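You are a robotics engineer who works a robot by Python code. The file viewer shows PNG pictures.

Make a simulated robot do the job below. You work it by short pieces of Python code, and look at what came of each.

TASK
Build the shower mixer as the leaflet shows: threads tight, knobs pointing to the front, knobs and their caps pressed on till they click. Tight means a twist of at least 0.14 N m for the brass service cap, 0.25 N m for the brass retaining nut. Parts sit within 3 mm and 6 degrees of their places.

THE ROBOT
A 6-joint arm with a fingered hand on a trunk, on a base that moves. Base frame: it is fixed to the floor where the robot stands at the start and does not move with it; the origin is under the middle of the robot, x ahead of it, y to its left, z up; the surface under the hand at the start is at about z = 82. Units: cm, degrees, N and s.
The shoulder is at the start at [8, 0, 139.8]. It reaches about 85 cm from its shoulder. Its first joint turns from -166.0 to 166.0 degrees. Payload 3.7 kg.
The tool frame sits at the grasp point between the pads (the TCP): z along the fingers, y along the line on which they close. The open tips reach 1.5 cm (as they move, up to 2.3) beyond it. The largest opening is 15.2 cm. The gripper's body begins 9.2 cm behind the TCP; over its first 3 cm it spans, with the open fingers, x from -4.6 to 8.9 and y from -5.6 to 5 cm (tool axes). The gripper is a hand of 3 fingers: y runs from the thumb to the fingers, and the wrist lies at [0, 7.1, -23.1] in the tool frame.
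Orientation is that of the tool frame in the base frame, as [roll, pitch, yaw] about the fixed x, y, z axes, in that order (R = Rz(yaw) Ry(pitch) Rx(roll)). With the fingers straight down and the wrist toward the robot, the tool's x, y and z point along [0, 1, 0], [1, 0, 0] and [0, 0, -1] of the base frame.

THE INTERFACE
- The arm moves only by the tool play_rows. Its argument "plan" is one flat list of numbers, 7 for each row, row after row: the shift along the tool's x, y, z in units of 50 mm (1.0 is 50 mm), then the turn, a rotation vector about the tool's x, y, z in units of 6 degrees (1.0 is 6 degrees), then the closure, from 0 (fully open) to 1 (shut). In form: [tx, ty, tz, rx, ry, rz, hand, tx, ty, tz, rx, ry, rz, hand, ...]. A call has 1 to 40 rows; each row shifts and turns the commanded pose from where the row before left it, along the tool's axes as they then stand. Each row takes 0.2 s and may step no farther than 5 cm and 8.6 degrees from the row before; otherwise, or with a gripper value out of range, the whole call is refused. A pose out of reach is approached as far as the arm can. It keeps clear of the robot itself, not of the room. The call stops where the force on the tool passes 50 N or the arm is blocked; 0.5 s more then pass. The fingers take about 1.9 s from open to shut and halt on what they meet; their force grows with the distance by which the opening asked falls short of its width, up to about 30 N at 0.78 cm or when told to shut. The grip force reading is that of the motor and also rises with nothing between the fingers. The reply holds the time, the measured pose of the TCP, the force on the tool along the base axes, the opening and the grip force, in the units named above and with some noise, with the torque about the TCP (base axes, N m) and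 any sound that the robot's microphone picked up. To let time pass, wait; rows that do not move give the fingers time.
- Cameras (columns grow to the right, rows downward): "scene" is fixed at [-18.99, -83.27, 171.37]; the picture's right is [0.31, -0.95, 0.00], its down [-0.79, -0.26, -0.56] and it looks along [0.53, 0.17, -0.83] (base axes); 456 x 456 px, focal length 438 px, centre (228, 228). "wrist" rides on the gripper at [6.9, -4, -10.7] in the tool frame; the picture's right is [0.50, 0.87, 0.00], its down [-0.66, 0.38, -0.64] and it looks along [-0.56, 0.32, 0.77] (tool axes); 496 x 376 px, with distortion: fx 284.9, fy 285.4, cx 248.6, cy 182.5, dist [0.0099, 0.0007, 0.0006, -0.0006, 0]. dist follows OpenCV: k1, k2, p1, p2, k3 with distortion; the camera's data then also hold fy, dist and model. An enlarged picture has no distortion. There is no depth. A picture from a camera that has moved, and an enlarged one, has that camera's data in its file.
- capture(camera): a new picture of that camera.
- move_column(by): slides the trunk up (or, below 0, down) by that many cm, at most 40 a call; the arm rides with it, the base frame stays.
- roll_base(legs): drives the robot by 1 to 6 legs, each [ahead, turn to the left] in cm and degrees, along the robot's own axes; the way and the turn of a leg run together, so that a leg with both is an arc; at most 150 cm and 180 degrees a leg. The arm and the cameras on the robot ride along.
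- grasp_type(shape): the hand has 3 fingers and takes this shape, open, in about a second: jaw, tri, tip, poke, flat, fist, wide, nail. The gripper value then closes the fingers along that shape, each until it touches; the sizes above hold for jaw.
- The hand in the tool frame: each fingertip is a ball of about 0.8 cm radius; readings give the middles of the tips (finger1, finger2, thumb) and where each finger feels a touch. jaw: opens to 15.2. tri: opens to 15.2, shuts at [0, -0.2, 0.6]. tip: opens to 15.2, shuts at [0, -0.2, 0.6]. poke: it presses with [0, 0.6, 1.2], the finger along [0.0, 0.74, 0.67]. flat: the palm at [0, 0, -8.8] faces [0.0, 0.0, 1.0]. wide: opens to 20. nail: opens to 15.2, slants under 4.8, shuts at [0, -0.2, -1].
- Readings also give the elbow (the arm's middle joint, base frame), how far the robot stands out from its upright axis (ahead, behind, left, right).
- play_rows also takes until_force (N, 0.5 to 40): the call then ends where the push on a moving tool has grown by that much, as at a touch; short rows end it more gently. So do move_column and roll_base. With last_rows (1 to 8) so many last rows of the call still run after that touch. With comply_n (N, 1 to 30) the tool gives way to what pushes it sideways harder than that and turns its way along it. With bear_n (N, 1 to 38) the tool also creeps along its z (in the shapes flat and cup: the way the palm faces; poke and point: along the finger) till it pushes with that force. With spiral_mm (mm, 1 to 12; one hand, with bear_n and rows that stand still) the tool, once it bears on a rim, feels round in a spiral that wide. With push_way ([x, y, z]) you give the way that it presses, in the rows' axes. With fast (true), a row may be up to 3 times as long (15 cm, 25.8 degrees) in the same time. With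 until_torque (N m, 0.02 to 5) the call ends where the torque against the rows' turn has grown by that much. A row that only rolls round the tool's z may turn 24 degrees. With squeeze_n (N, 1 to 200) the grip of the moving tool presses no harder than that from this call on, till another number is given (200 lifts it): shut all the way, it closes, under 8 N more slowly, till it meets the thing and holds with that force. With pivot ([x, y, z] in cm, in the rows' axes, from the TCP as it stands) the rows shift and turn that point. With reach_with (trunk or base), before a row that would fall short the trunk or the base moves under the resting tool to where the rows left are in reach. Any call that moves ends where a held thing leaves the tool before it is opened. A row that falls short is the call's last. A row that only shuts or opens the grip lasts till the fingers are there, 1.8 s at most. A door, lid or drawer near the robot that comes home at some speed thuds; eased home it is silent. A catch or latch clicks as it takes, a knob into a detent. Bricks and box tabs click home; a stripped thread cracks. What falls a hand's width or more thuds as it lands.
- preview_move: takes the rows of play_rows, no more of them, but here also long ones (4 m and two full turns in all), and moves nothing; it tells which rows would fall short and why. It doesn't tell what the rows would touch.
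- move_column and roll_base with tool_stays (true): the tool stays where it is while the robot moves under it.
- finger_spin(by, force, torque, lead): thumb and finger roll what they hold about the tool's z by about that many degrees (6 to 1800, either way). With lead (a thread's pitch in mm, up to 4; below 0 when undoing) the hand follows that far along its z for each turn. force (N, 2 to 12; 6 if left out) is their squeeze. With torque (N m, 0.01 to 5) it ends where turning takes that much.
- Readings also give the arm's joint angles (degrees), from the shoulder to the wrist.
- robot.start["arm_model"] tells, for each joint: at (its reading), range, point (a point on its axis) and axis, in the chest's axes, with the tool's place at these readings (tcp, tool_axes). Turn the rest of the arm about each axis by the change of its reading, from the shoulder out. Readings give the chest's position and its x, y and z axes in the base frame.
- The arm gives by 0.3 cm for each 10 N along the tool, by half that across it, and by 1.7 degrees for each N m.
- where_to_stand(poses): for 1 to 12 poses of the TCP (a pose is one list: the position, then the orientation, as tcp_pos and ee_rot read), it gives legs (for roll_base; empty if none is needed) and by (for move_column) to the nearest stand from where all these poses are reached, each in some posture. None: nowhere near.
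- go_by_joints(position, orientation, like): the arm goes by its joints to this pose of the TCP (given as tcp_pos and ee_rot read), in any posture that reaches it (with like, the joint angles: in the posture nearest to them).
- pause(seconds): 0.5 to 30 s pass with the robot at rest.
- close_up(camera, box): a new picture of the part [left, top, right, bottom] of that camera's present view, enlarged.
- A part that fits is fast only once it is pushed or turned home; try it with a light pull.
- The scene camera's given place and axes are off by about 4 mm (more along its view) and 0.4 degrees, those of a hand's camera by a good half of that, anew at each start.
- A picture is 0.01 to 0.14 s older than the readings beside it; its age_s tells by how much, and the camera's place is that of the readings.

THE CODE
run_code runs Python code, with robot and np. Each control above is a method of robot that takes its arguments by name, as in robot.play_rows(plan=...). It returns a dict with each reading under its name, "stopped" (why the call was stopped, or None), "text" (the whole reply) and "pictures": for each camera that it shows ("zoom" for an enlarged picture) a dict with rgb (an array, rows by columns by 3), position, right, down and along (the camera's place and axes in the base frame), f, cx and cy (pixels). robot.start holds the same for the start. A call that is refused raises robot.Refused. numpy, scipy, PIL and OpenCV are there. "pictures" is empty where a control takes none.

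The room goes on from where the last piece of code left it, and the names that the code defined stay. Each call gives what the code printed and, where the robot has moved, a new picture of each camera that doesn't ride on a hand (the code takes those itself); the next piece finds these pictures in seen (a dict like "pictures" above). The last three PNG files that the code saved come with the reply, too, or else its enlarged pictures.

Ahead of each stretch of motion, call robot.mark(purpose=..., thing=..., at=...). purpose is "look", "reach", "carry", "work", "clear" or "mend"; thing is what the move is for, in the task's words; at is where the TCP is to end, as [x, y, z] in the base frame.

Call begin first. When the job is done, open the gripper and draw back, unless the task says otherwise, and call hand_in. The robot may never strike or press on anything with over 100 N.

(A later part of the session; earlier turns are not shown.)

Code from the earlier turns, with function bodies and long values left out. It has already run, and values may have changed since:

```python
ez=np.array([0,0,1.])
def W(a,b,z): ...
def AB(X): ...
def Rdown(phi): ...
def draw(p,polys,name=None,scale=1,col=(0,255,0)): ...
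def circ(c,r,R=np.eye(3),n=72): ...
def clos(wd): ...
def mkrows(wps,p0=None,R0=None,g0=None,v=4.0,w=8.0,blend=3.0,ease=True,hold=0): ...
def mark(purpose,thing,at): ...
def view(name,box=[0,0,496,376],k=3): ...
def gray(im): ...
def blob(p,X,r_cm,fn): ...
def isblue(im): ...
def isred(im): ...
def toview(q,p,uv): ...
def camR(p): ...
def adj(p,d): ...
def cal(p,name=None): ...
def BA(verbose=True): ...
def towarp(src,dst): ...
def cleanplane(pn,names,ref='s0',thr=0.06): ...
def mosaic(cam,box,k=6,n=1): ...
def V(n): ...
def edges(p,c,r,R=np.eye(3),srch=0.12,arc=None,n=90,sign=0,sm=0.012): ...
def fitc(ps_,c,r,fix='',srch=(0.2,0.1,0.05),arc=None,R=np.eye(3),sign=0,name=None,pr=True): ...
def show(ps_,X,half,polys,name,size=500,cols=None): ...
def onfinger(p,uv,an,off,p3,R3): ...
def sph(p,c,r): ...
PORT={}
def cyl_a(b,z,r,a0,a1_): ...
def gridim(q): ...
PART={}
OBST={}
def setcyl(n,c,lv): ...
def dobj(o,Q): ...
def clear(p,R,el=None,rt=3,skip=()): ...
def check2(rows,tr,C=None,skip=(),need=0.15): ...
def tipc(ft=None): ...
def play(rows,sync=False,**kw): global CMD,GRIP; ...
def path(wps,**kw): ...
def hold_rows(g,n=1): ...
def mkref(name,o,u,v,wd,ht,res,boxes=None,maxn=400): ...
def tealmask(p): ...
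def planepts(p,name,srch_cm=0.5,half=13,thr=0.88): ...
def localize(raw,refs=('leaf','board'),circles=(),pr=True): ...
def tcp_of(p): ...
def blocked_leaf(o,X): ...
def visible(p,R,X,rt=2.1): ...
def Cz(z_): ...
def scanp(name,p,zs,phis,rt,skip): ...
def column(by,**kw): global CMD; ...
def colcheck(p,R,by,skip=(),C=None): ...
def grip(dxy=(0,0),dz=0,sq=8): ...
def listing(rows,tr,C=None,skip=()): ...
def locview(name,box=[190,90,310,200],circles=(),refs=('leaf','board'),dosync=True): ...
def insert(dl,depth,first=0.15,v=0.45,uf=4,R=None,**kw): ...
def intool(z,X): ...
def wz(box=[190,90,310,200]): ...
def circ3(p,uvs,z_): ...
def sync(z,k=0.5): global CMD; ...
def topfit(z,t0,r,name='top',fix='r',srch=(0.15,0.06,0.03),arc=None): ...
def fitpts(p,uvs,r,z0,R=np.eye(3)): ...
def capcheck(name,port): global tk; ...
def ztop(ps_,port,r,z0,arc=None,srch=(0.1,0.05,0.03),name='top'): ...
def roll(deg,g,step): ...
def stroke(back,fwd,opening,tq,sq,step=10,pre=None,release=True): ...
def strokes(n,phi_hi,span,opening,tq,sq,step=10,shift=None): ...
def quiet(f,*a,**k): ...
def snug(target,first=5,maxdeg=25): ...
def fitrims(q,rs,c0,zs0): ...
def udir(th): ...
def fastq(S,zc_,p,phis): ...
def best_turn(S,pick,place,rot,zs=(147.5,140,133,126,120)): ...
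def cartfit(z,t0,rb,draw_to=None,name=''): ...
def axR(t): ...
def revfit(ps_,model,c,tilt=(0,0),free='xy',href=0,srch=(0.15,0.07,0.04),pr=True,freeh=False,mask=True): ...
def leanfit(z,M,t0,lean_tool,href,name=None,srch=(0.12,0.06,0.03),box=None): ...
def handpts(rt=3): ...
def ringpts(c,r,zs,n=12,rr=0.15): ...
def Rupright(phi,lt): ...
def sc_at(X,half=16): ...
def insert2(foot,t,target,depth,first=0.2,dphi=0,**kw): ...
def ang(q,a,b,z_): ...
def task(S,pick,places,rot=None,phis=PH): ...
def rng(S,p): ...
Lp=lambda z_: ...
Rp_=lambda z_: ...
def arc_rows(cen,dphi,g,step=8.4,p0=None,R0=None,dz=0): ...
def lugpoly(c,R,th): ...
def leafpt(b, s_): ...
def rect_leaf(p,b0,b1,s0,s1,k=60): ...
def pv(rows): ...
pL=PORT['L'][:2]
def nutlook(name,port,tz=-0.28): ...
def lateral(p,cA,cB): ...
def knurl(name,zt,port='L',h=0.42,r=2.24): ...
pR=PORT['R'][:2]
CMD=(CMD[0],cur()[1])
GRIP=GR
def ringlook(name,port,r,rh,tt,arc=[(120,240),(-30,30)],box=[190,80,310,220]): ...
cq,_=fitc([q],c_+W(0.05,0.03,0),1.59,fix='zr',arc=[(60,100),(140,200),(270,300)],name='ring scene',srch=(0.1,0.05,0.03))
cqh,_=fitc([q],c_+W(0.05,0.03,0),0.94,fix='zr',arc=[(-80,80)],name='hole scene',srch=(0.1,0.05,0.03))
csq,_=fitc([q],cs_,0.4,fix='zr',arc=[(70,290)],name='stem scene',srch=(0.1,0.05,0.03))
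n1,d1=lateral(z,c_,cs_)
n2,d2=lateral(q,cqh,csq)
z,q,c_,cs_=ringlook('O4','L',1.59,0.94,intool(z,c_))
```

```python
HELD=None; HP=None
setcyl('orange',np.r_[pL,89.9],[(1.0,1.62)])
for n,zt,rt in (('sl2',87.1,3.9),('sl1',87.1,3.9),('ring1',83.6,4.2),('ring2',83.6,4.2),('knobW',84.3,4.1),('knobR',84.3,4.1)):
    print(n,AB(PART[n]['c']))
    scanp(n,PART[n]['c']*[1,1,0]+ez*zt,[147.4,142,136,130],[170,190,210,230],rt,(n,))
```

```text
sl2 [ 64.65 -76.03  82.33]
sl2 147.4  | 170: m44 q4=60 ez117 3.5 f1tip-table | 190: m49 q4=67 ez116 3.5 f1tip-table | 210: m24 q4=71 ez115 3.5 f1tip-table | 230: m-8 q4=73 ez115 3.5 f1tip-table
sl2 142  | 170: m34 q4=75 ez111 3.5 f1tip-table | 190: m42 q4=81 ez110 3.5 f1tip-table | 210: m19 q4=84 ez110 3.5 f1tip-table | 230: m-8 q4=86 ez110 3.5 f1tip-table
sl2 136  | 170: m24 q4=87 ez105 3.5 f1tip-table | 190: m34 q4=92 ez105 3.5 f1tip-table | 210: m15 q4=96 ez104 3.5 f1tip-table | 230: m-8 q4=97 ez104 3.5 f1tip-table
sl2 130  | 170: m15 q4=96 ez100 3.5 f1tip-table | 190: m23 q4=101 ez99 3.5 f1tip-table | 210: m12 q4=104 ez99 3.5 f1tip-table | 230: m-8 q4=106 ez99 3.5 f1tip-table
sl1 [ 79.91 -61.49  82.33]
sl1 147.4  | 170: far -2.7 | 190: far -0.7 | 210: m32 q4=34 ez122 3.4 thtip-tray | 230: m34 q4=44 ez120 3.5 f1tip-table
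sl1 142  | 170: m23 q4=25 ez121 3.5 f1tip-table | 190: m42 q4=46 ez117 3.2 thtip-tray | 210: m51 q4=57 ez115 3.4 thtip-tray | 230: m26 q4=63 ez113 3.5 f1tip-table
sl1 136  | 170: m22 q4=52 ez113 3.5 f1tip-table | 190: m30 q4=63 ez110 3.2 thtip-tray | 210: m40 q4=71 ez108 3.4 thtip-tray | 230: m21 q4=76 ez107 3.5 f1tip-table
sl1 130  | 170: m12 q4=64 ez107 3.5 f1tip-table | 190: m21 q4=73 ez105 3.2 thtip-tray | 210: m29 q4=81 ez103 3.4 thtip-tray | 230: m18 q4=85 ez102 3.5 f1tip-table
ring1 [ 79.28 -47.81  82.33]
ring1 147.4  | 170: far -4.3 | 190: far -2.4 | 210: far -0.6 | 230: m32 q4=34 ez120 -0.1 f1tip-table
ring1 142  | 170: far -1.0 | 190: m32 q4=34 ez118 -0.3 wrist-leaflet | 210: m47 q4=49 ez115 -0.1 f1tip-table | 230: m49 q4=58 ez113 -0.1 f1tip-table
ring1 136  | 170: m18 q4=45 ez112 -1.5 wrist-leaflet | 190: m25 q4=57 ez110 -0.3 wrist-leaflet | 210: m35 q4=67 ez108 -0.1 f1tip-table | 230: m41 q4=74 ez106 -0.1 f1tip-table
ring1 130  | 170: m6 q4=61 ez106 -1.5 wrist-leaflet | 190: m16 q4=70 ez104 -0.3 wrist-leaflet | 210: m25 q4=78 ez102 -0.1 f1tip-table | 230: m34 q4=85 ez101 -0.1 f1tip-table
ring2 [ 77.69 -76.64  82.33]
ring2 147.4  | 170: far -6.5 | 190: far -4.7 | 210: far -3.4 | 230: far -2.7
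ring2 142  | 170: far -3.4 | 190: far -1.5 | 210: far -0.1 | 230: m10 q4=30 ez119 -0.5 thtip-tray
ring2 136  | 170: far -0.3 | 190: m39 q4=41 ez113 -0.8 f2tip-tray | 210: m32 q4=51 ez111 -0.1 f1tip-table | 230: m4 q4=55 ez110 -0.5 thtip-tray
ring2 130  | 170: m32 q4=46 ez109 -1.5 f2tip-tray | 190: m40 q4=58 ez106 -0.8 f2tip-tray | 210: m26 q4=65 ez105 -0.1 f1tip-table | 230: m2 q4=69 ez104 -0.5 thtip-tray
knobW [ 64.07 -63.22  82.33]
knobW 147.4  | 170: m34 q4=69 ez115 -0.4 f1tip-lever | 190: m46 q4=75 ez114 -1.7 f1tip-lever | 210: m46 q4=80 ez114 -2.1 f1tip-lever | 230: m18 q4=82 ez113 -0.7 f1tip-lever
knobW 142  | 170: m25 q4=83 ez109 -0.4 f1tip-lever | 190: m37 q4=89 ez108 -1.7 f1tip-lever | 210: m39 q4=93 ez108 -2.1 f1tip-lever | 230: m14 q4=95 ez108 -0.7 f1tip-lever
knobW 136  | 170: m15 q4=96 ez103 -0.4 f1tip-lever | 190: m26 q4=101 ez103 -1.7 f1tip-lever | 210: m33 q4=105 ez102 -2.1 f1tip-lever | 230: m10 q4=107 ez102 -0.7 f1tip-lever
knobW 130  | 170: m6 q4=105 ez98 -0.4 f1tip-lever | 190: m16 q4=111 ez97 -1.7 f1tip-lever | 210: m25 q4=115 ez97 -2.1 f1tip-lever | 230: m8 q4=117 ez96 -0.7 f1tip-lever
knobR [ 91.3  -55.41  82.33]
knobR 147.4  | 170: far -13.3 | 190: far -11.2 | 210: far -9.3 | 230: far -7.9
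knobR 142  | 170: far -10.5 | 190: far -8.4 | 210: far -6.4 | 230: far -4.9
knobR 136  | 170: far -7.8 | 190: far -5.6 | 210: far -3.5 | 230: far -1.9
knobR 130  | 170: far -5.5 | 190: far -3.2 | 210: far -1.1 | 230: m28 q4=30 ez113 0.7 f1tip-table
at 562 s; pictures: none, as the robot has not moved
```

```python
pz,_=tcp_of(z); CMD=(np.r_[pz[:2],CMD[0][2]],CMD[1])
cS=PART['sl2']['c']*[1,1,0]+ez*82.25; hov=np.r_[cS[:2],89.4]
g=clos(3.9)
r0,t0=mkrows([(CMD[0]+0.3*ez,None,g)],CMD[0],CMD[1],g,ease=False)
r1,t1=mkrows([(np.r_[pL,95.8],Rdown(224),g),(W(57.5,-47,96.0),Rdown(214),clos(5)),(W(64,-73,92.5),Rdown(197),clos(6.3)),(hov+0.8*ez,Rdown(195),None),(hov,None,None)],*t0[-1],g,blend=2.5)
rows=np.vstack([r0,r1]); tr=t0+t1
GR=GRIP; GRIP=g; ok=check2(rows,tr,need=0.1,skip=('nutL',)); GRIP=GR
if ok:
    mark('clear','orange ring',np.r_[pL,95.8])
    r=play(np.vstack([hold_rows(g)]))
    mark('reach','black sleeve',np.r_[cS[:2],87.1])
    play(rows)
    z=cal(view('s2',[170,30,330,210],k=5))
    polys=[circ(cS+h*ez,r_) for h,r_ in ((4.85,2.57),(3.45,2.98),(0,2.6))]
    draw(z,polys,'a.png',0.9)
    q=sc_at(cS+2.5*ez,20); draw(q,polys,'b.png',1.5)
    draw(sc_at(np.r_[pL,90],14),[],'c.png')
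```

```text
rows 16 joint margin (11.6, array([ -79.,   -3.,    0.,  112.,  -41., -103., -104.])) clear (0.21, 'f2tip-orange') elbow z 113 | every row is in reach
t 563.2 tcp(ab) [ 55.66 -33.6   91.25] phi 225.9 tilt [0.21 0.07] F(ab) [-0.37 -0.16 -0.3 ] Tq [-0.02, -0.06, -0.02] w 4.08 gf 0.0 stop: None
    mean force: [-0.14, -0.17, 1.83] | fingertips: [[2.35, 1.37, 0.61], [-2.53, 1.43, 0.64], [0.02, -2.72, 0.65]] | joint angles: [-79.8, -3.8, 0.0, 104.2, -40.1, -95.6, -99.1] | joints allow a turn about the tool's z of: [30.0, -60.0]
    meas-cmd [-0.01  0.17  0.2 ] [0. 0. 0.]
t 566.9 tcp(ab) [ 64.64 -75.88  89.67] phi 195.1 tilt [-0.1  -0.03] F(ab) [ 0.29 -0.42  0.4 ] Tq [-0.01, -0.03, 0.04] w 6.41 gf 0.0 stop: None
    fingertips: [[3.48, 2.0, 0.6], [-3.4, 2.01, 0.61], [-0.01, -4.02, 0.61]] | joint angles: [-3.8, 16.2, 0.0, 75.4, -28.6, -62.5, -132.0] | joints allow a turn about the tool's z of: [100.0, -30.0]
    meas-cmd [-0.01  0.15  0.27] [0.01 0.1  0.1 ]
at 567 s; pictures: scene, a.png, b.png, c.png
```

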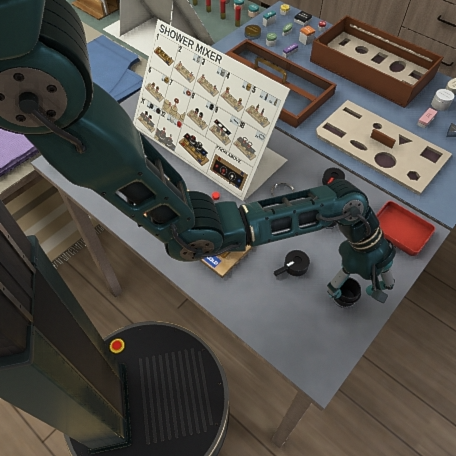

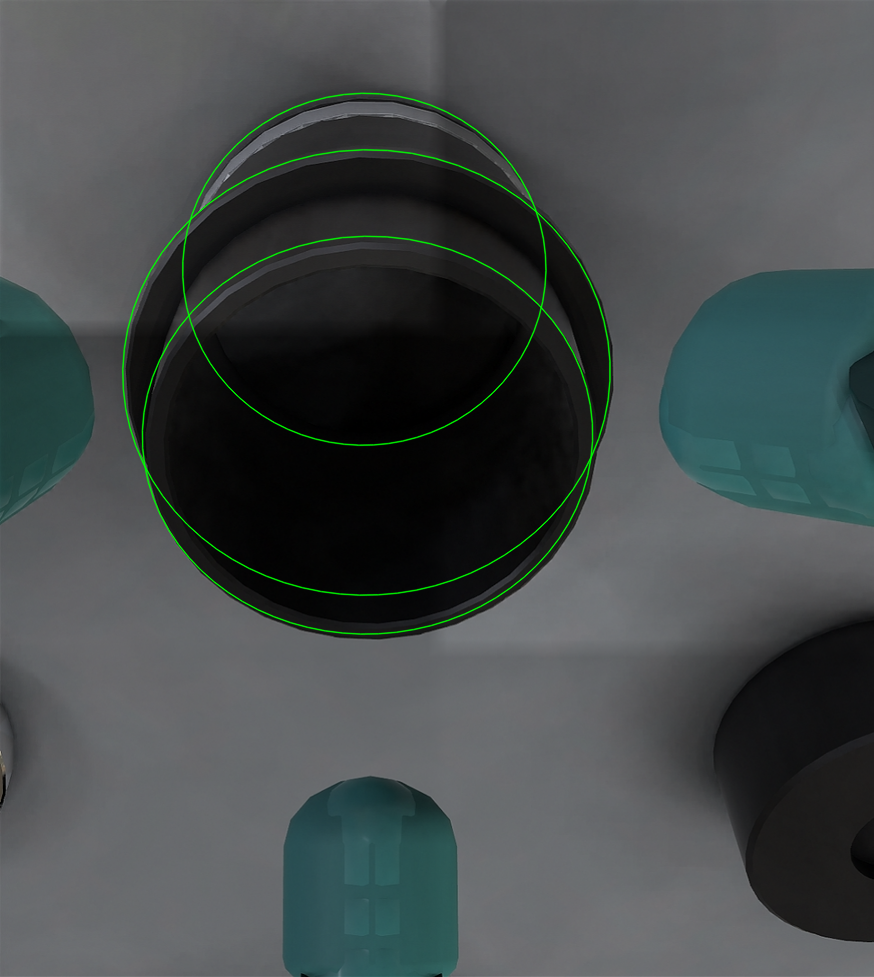

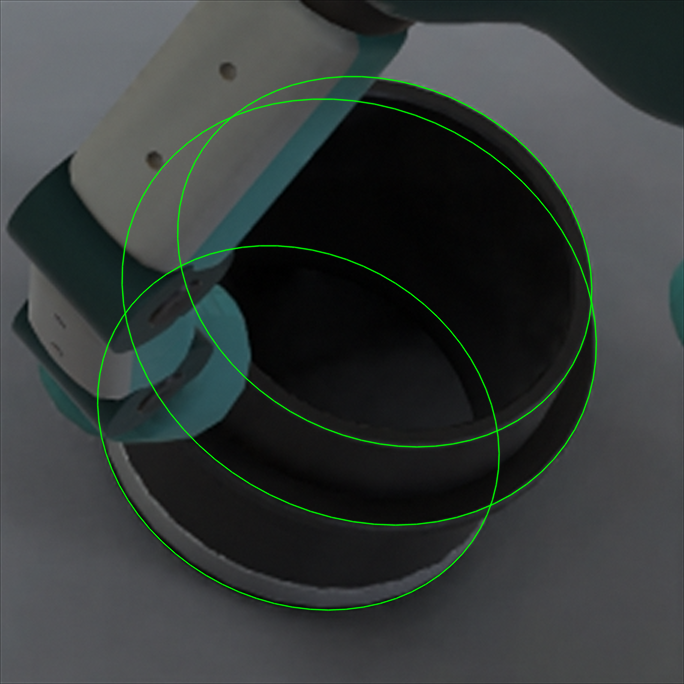

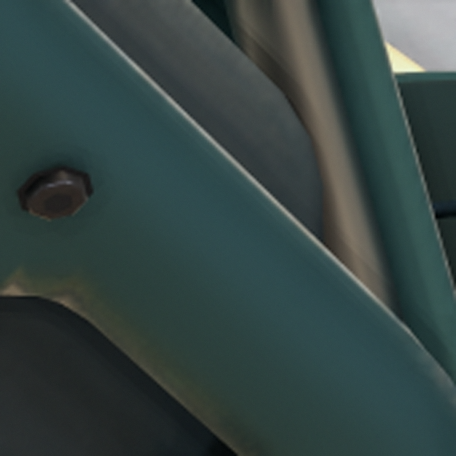

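```python
ct,rS=fitc([z],cS+4.85*ez+W(0.05,0.03,0),2.57,fix='z',arc=[(105,255),(-50,50)],name='top',srch=(0.1,0.05,0.03))
ci,ri=fitc([z],ct,2.3,fix='xyz',arc=[(-60,60)],name='inner',srch=(0.1,0.05,0.03))
cf,rf=fitc([z],np.r_[ct[:2],85.7],2.97,fix='xy',arc=[(-100,100)],name='flange',srch=(0.1,0.05,0.03))
cb0=np.r_[ct[:2],82.25]
MS=[(0.1,2.6,[(-45,45)],-1),(0.6,2.6,[(-45,45)],1),(cf[2]-82.25,rf,[(-35,35)],0),(4.85,rS,[(-35,35),(105,160),(200,255)],0)]
c_,t_,MS1,polys=revfit([z],MS,cb0,free='',freeh=[0,1],srch=(0.08,0.04))
draw(z,polys+[circ(ci,ri)],'a.png',1.1); print(intool(z,ct))
```

```text
top [ 64.67  -75.947  87.1  ] r 2.577 med 0.003 n 50
inner [ 64.67  -75.947  87.1  ] r 2.353 med 0.005 n 29
flange [ 64.67  -75.947  85.718] r 2.967 med 0.007 n 48
axis [ 64.67  -75.947  82.25 ] lean(ab deg) [0. 0.] h [0.097 0.735 3.468 4.85 ] [(40, 0.001), (40, 0.0), (31, -0.003), (63, 0.0)]
[ 0.01 -0.    2.62]
at 567 s; pictures: a.png
```

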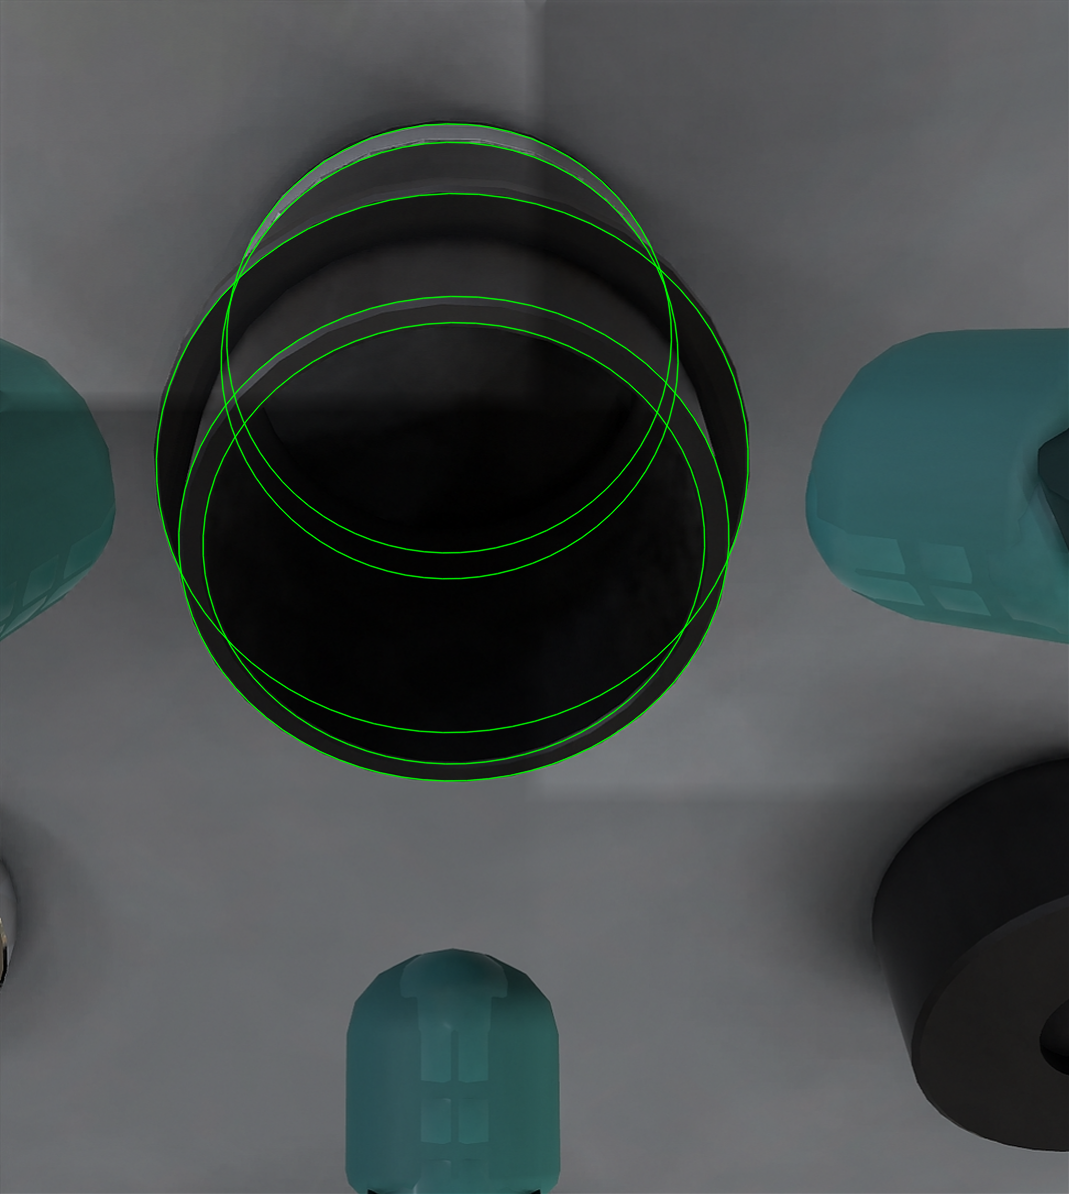

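```python
rows,tr=path([(CMD[0]-2.6*ez,None,None)],v=1.2)
r=play(rows,until_force=4)
z=wz([170,50,330,230]); c_,t_=topfit(z,[0,0,0.0],rS,fix='r',arc=[(105,255),(-35,35)],srch=(0.12,0.06,0.03))
draw(z,[circ(c_,rS)],'b.png')
if np.linalg.norm(t_[:2])<0.35 and abs(t_[2])<0.25 and not r['stopped']:
    r=grip(dxy=t_[:2]+[0.03,0],dz=0,sq=10); r=play(hold_rows(1.0,1))
    z=cal(view('s2g',[170,50,330,230],k=5))
    c4,t4,ti4,lt4=leanfit(z,MS1,[0,0,4.85],[0,0],0,name='a.png',srch=(0.1,0.05,0.03))
```

```text
t 568.4 tcp(ab) [ 64.65 -75.79  87.07] phi 195.2 tilt [ 0.03 -0.1 ] F(ab) [1.04 0.12 0.1 ] Tq [-0.01, -0.01, -0.02] w 6.41 gf 0.1 stop: None
    fingertips: [[3.48, 2.0, 0.6], [-3.4, 2.01, 0.61], [-0.01, -4.02, 0.61]] | joint angles: [-3.8, 16.8, 0.0, 68.7, -30.4, -57.2, -128.5] | joints allow a turn about the tool's z of: [70.0, -30.0]
    meas-cmd [0.   0.24 0.27] [-0.1   0.01  0.2 ]
top [ 64.546 -76.     87.118] r 2.577 med 0.002 n 42
    in tool [-0.02 -0.09 -0.05]
t 569.9 tcp(ab) [ 64.63 -75.96  87.21] phi 195.1 tilt [ 0.05 -0.19] F(ab) [-0.84 -0.58  0.4 ] Tq [-0.04, -0.01, 0.0] w 4.71 gf 9.9 stop: None
    fingertips: [[2.68, 1.61, 0.58], [-2.56, 1.46, 0.59], [0.01, -3.23, 0.6]] | touch: [[2.15, 1.21, 0.55], [-2.1, 1.23, 0.68], [0.05, -2.53, 0.59]] | joint angles: [-3.8, 17.0, 0.0, 68.4, -30.4, -57.1, -128.4] | joints allow a turn about the tool's z of: [70.0, -30.0]
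    meas-cmd [-0.04  0.16  0.41] [-0.2   0.03  0.1 ]
    tips (array([ 0.11, -0.13,  0.59]), np.float64(3.1041567110076107))
t 570.2 tcp(ab) [ 64.62 -75.95  87.2 ] phi 195.1 tilt [ 0.05 -0.19] F(ab) [-0.17 -0.62  0.6 ] Tq [0.03, -0.02, -0.01] w 4.72 gf 9.9 stop: None
    mean force: [-0.18, -0.23, 0.19] | fingertips: [[2.68, 1.61, 0.58], [-2.56, 1.46, 0.59], [-0.01, -3.08, 0.61]] | touch: [[2.25, 1.2, 0.61], [-2.2, 1.28, 0.57], [0.08, -2.4, 0.64]] | joint angles: [-3.8, 17.0, 0.0, 68.4, -30.4, -57.1, -128.4] | joints allow a turn about the tool's z of: [70.0, -30.0]
    meas-cmd [-0.05  0.17  0.4 ] [-0.2   0.03  0.1 ]
axis [ 64.671 -75.888  82.167] lean(ab deg) [0.02 0.04] h  [(40, 0.003), (40, -0.001), (31, -0.007), (50, -0.003)]
    in tool [-0.05  0.07  4.85] lean in tool (deg) [ 0.01 -0.12]
at 570 s; pictures: scene, b.png, a.png
```

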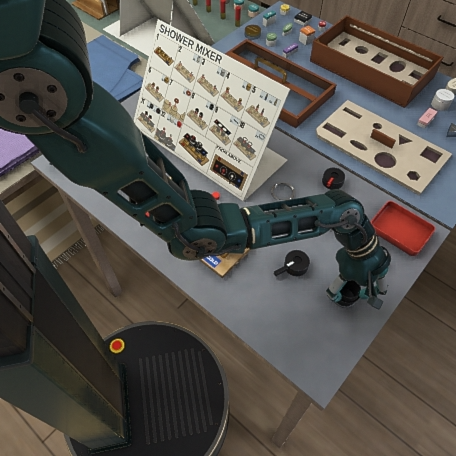

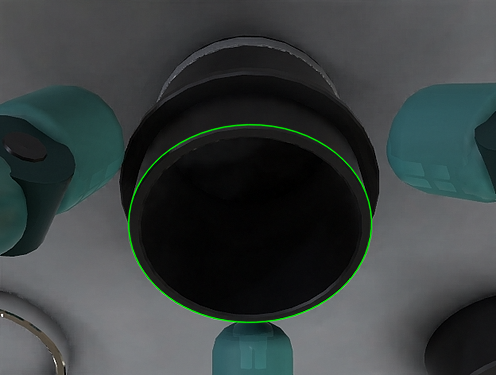

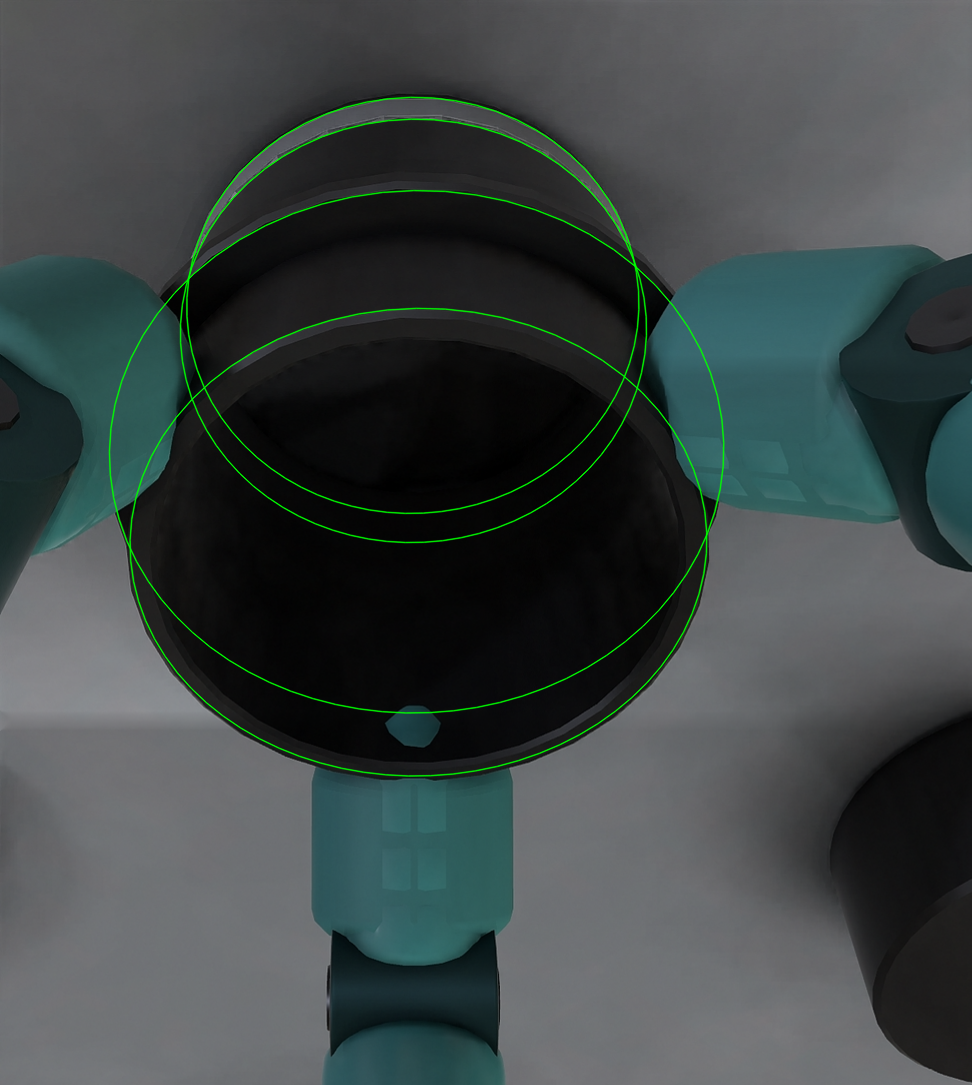

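```python
CMD=(CMD[0]+0.28*ez,CMD[1])
OBST.pop('sl2',None); HELD=3.15; HP=ringpts([0,0],2.62,[4.85,3.3,1.6,0.2])
wps=[(CMD[0]+2*ez,None,None),(W(60.5,-60,95.5),Rdown(210),None),(W(56.8,-47,98.9),Rdown(224),None),(np.r_[pR,98.9],Rdown(228),None),(np.r_[pR,95.3],Rdown(228),None)]
rows,tr=path(wps,blend=1.6)
listing(rows,tr,skip=('table',)); ok=check2(rows,tr,skip=('table',))
```

```text
[ 64.66 -76.12  88.26] 195 m 42 [  72.  -60. -130.] (7.5, 'held-ring2')
[ 64.08 -73.84  89.99] 197 m 39 [  81.  -64. -133.] (5.32, 'held-knobW')
[ 63.2  -70.44  91.34] 200 m 37 [  91.  -69. -135.] (2.48, 'held-knobW')
[ 62.32 -67.03  92.7 ] 203 m 36 [  99.  -73. -136.] (2.86, 'held-lever')
[ 61.44 -63.63  94.05] 207 m 35 [ 106.  -77. -137.] (4.2, 'held-lever')
[ 60.55 -60.22  95.38] 210 m 34 [ 113.  -81. -136.] (5.53, 'held-lever')
[ 59.57 -56.72  96.36] 214 m 29 [ 118.  -84. -135.] (5.46, 'held-coldvalve')
[ 58.57 -53.2   97.28] 217 m 25 [ 122.  -87. -133.] (3.23, 'held-coldvalve')
[ 57.56 -49.69  98.2 ] 221 m 22 [ 125.  -91. -131.] (3.73, 'held-coldvalve')
[ 56.63 -46.13  98.88] 225 m 20 [ 127.  -95. -128.] (2.02, 'held-blue')
[ 55.88 -42.51  98.83] 227 m 17 [ 127.  -98. -123.] (1.41, 'held-blue')
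[ 55.68 -41.53  96.48] 228 m 20 [ 122.  -95. -119.] (1.43, 'held-blue')
[ 55.68 -41.53  95.3 ] 228 m 23 [ 120.  -92. -117.] (0.54, 'held-nutR')
  rows 13 joint margin (17.1, array([ -63.,  -10.,    0.,  127.,  -37.,  -98., -123.])) clear (0.54, 'held-nutR') elbow z 113 | every row is in reach
at 570 s; pictures: scene
```

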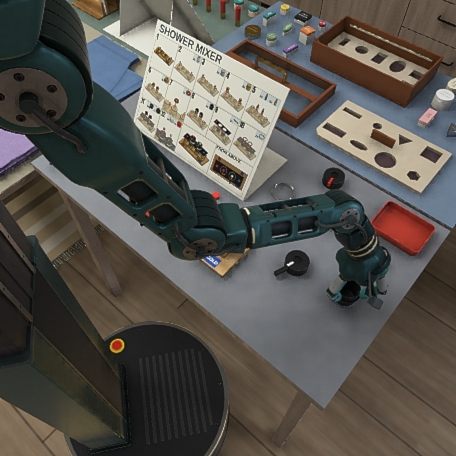

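```python
mark('carry','black sleeve',np.r_[pR,91.7])
r=play(rows)
def sleevelook(name,port,t0=[0,0,4.8]):
    pp_=PORT[port][:2]
    z,f=locview(name,[170,40,330,230],dosync=False)
    q=sc_at(np.r_[pp_,91.5],22)
    p_,R_=tcp_of(z)
    c,t,_,polys=revfit([z],MS1,p_+R_@np.array(t0),(0,0),free='xyzuv',srch=(0.1,0.05,0.03))
    Mq=[(MS1[0][0],2.6,[(-70,70)],-1),(MS1[1][0],2.6,[(-70,70)],1)]
    cq,_,_,pq=revfit([q],Mq,c,t,free='xy',srch=(0.15,0.07,0.04))
    ex=[circ(np.r_[pp_,89.9],2.2),circ(np.r_[pp_,86.8],2.5)]
    draw(z,polys+ex,'a.png',0.9); draw(q,pq+polys[3:]+ex,'b.png',1.8)
    print('foot-port wrist',AB(c-PORT[port])[:2],'scene',AB(cq-PORT[port])[:2],'z',c[2],'in tool',intool(z,c))
    return z,q,c,t,cq
z,q,c_,t_,cq=sleevelook('S1','R')
```

```text
t 573.2 tcp(ab) [ 55.69 -41.33  95.17] phi 227.8 tilt [-0.07 -0.07] F(ab) [-0.01 -0.98  0.9 ] Tq [0.0, 0.01, 0.01] w 4.72 gf 10.0 stop: None
    fingertips: [[2.71, 1.48, 0.62], [-2.56, 1.46, 0.59], [-0.01, -3.08, 0.61]] | touch: [[2.21, 1.11, 0.6], [-2.12, 1.2, 0.65], [0.05, -2.59, 0.59]] | joint angles: [-65.6, -10.7, 0.0, 119.5, -37.4, -92.6, -116.8] | joints allow a turn about the tool's z of: [30.0, -50.0]
    meas-cmd [ 0.01  0.2  -0.13] [-0.04  0.09 -0.2 ]
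loc d [ 0.061 -0.055 -0.002 -0.084 -0.064 -0.073] sd [0.024 0.013 0.015 0.02  0.038 0.017] [(218, 0.003), (36, 0.002)]
axis [ 55.639 -41.37   90.406] lean(ab deg) [ 0.19 -0.31] h  [(40, 0.004), (38, -0.01), (31, -0.004), (66, 0.001)]
axis [ 55.653 -41.346  90.406] lean(ab deg) [ 0.19 -0.31] h  [(54, 0.007), (51, -0.009)]
foot-port wrist [-0.04  0.17] scene [-0.03  0.19] z 90.40590105224899 in tool [-0.04  0.07  4.75]
at 573 s; pictures: scene, a.png, b.png
```

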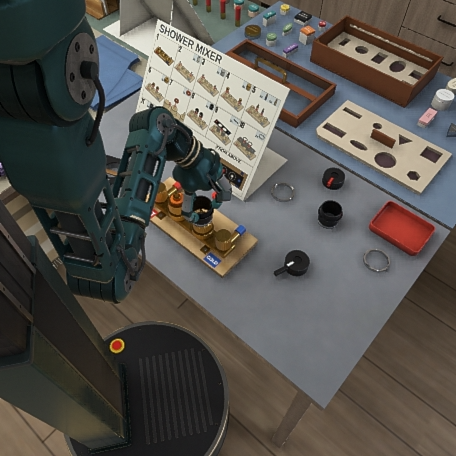

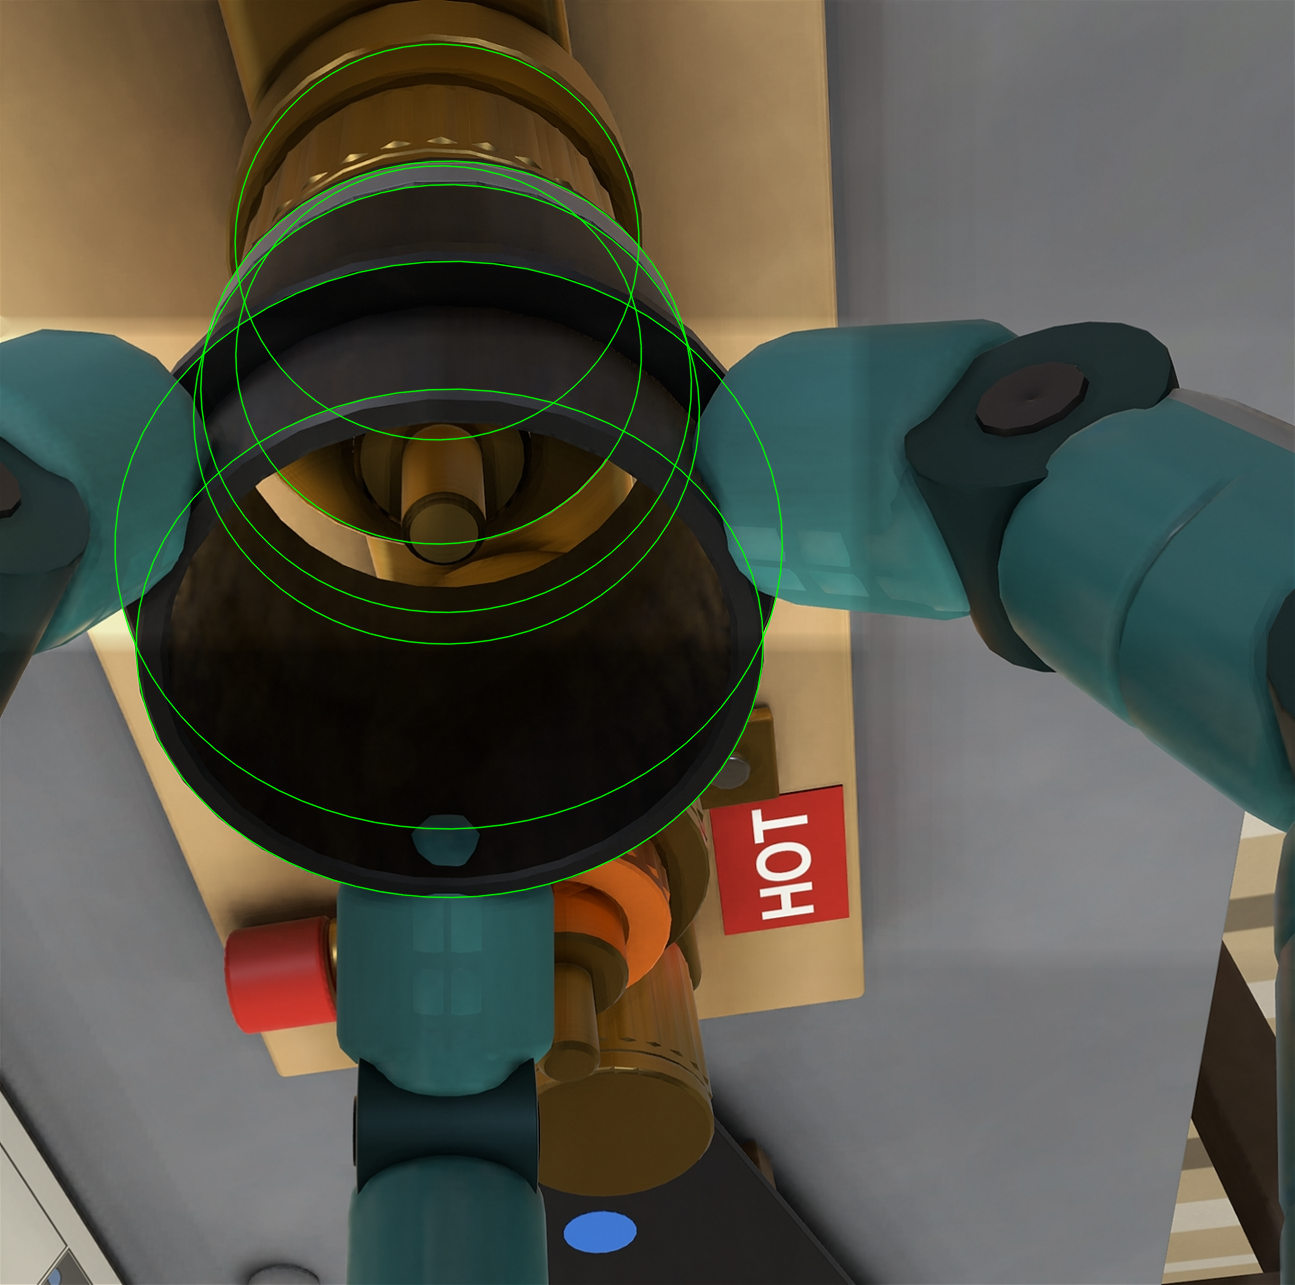

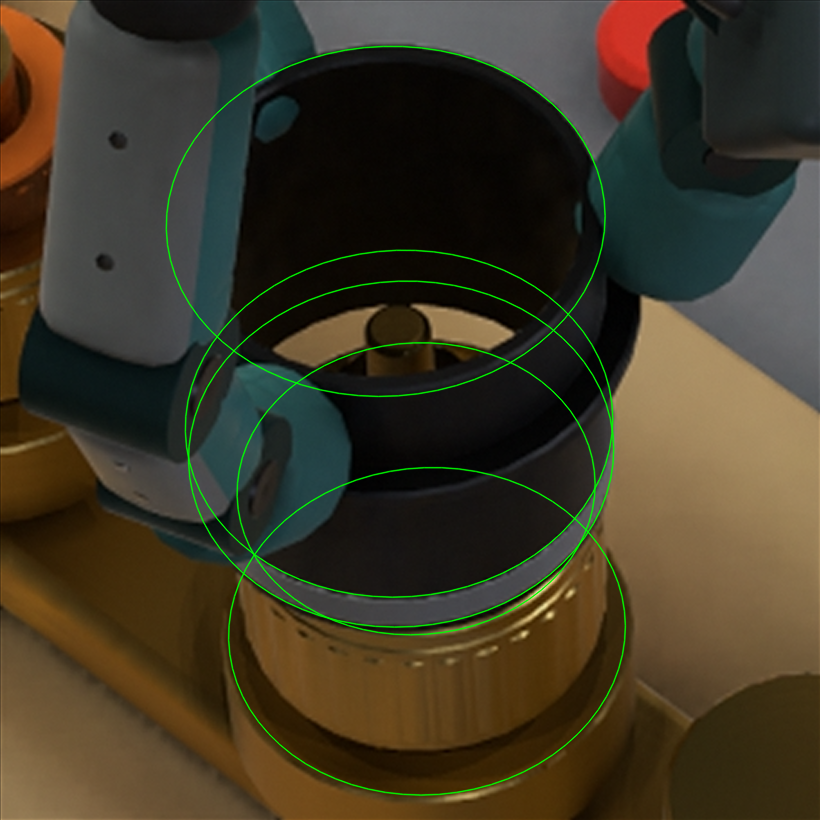

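```python
r=insert(W(0.04,-0.13,0),3.85,first=0.15,v=0.45,uf=3.5)
z,q,c_,t_,cq=sleevelook('S2','R',intool(z,c_))
```

```text
shift [ 0.04 -0.13  0.  ] rows 1 9
t 576.0 tcp(ab) [ 55.78 -41.39  91.53] phi 227.9 tilt [ 0.07 -0.07] F(ab) [ 0.43 -0.25  1.  ] Tq [0.01, -0.01, 0.01] w 4.77 gf 10.0 stop: stopped in row 10: the force on the tool changed by as much as was asked; the commanded pose now lies on the row's line, as far along as the tool got
    fingertips: [[2.71, 1.48, 0.62], [-2.56, 1.46, 0.59], [-0.01, -3.08, 0.61]] | touch: [[2.16, 1.19, 0.51], [-2.12, 1.33, 0.73], [0.01, -2.49, 0.62]] | joint angles: [-65.0, -11.6, 0.0, 112.4, -37.3, -85.8, -112.3] | joints allow a turn about the tool's z of: [40.0, -50.0] | stopped in row 10: the force on the tool changed by as much as was asked; the commanded pose now lies on the row's line, as far along as the tool got
    meas-cmd [0.06 0.27 0.08] [-0.09 -0.04 -0.1 ]
loc d [-0.124 -0.035  0.    -0.104 -0.079 -0.127] sd [0.025 0.013 0.017 0.023 0.042 0.02 ] [(152, 0.003), (34, 0.001)]
axis [ 55.771 -41.553  86.828] lean(ab deg) [-0.18 -0.09] h  [(40, 0.003), (35, -0.008), (31, -0.003), (69, 0.001)]
axis [ 55.775 -41.541  86.828] lean(ab deg) [-0.18 -0.09] h  [(51, 0.007), (50, -0.009)]
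foot-port wrist [ 0.09 -0.02] scene [ 0.1  -0.01] z 86.82756223645796 in tool [-0.04  0.05  4.74]
at 576 s; pictures: scene, a.png, b.png
```

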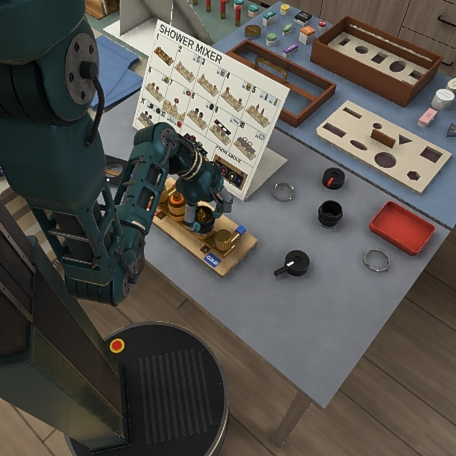

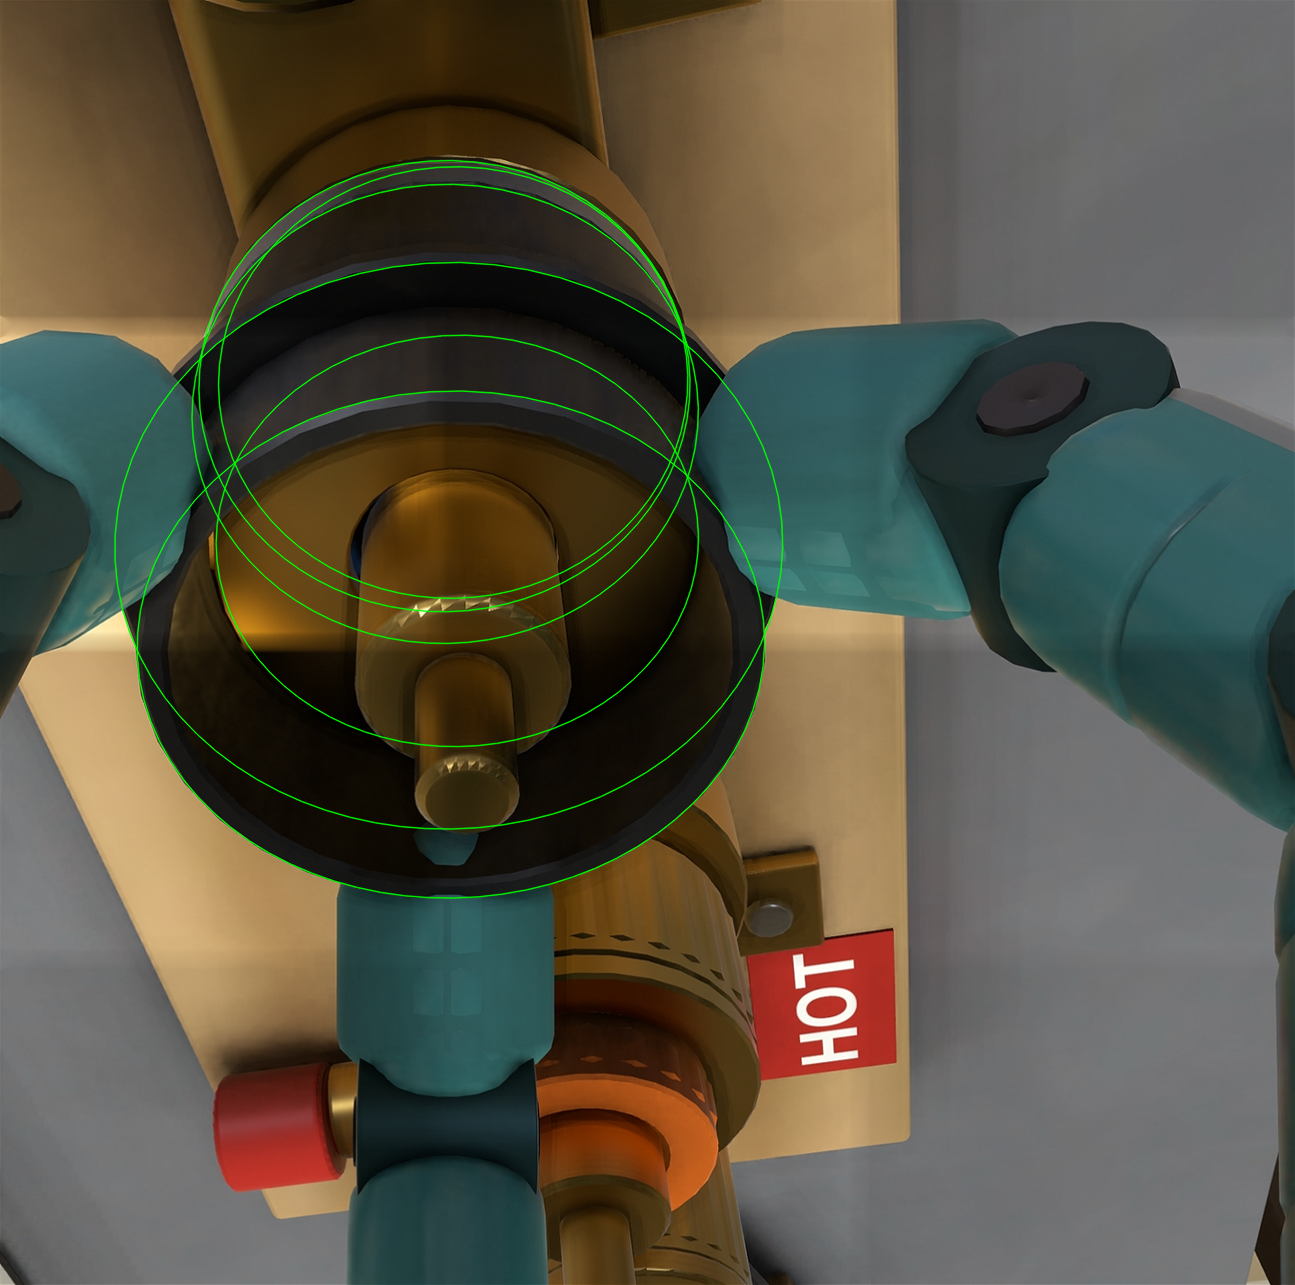

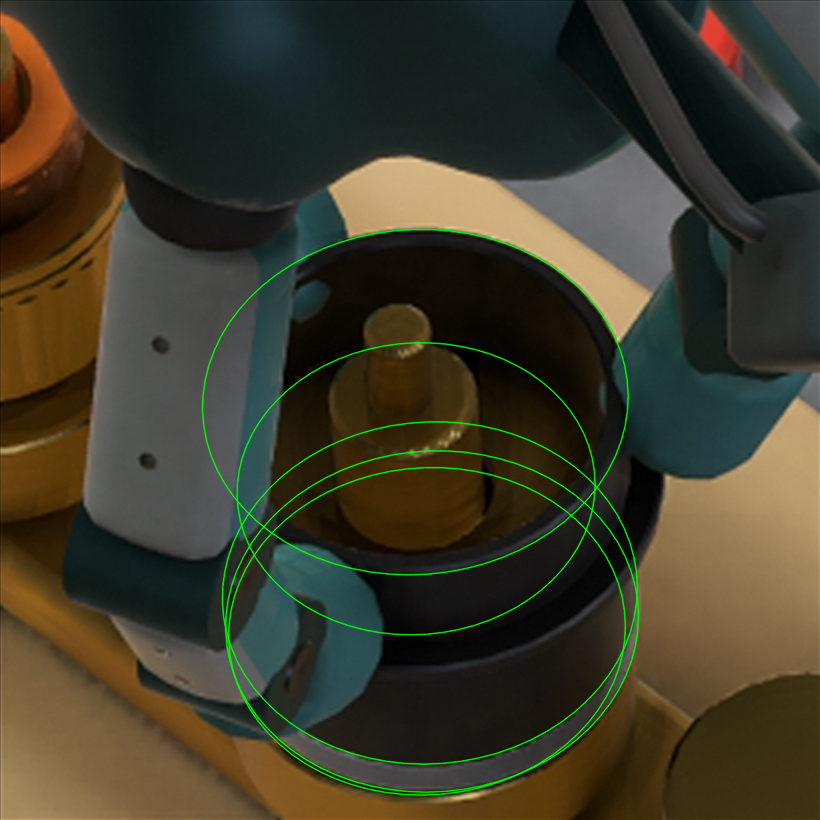

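```python
sync(z); HELD=None; HP=None
cSR=c_.copy(); setcyl('slR',c_,[(4.85,2.6),(3.47,2.98)])
cS=PART['sl1']['c']*[1,1,0]+ez*82.25; hov=np.r_[cS[:2],89.5]
g=clos(5.9)
rows,tr=mkrows([(np.r_[pR,95.8],Rdown(228),g),(W(62,-47,96.0),Rdown(227),None),(W(78.5,-60.3,92.5),Rdown(224),clos(6.3)),(hov+0.8*ez,Rdown(224),None),(hov,None,None)],CMD[0],CMD[1],g,blend=2.5)
GR=GRIP; GRIP=g; ok=check2(rows,tr,need=0.1); GRIP=GR
if ok:
    mark('clear','black sleeve',np.r_[pR,95.8])
    r=play(hold_rows(g))
    mark('reach','black sleeve',np.r_[cS[:2],87.1])
    play(rows)
    z=cal(view('s1',[170,30,330,210],k=4))
    ct,t_=topfit(z,[0,0,2.45],rS,fix='r',arc=[(105,255),(-35,35)],srch=(0.4,0.12,0.04))
    c_,_,_,polys=revfit([z],MS1,ct-4.85*ez,free='xyz',srch=(0.1,0.05,0.03)); print(intool(z,c_+4.85*ez))
    draw(z,polys,'a.png',0.9)
    draw(sc_at(np.r_[pL*0.5+pR*0.5,90],30),[],'c.png')
```

```text
sync by [-0.02 -0.23  0.04] [ 0.04 -0.16 -0.08]
  rows 12 joint margin (23.1, array([ -64.,  -11.,    0.,  120.,  -37.,  -92., -118.])) clear (0.47, 'f2tip-slR') elbow z 113 | every row is in reach
t 577.3 tcp(ab) [ 55.77 -41.39  91.49] phi 227.8 tilt [ 0. -0.] F(ab) [-0.71  0.13 -0.6 ] Tq [0.02, 0.0, -0.04] w 5.87 gf 0.0 stop: None
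    mean force: [-0.06, 0.03, 0.47] | fingertips: [[3.18, 1.83, 0.65], [-3.2, 1.89, 0.63], [0.03, -3.7, 0.5]] | joint angles: [-65.0, -11.6, 0.0, 112.3, -37.3, -85.8, -112.3] | joints allow a turn about the tool's z of: [40.0, -50.0]
    meas-cmd [ 0.01  0.22 -0.08] [ 0.07  0.12 -0.06]
t 580.2 tcp(ab) [ 79.95 -61.37  89.62] phi 223.9 tilt [-0.36 -0.35] F(ab) [-0.25 -0.43  0.1 ] Tq [0.03, 0.01, 0.0] w 6.37 gf 0.1 stop: None
    fingertips: [[3.47, 1.99, 0.66], [-3.44, 2.04, 0.63], [-0.01, -4.03, 0.47]] | joint angles: [-26.3, 30.8, 0.0, 51.1, -28.6, -51.2, -133.1] | joints allow a turn about the tool's z of: [40.0, -20.0]
    meas-cmd [0.04 0.12 0.12] [-0.17  0.47 -0.1 ]
top [ 79.719 -61.321  86.93 ] r 2.577 med 0.004 n 47
    in tool [-0.04  0.16  2.56]
axis [ 79.688 -61.437  82.21 ] lean(ab deg) [0. 0.] h  [(40, 0.001), (40, -0.002), (31, -0.001), (60, 0.0)]
[0.06 0.09 2.43]
at 580 s; pictures: scene, a.png, c.png
```

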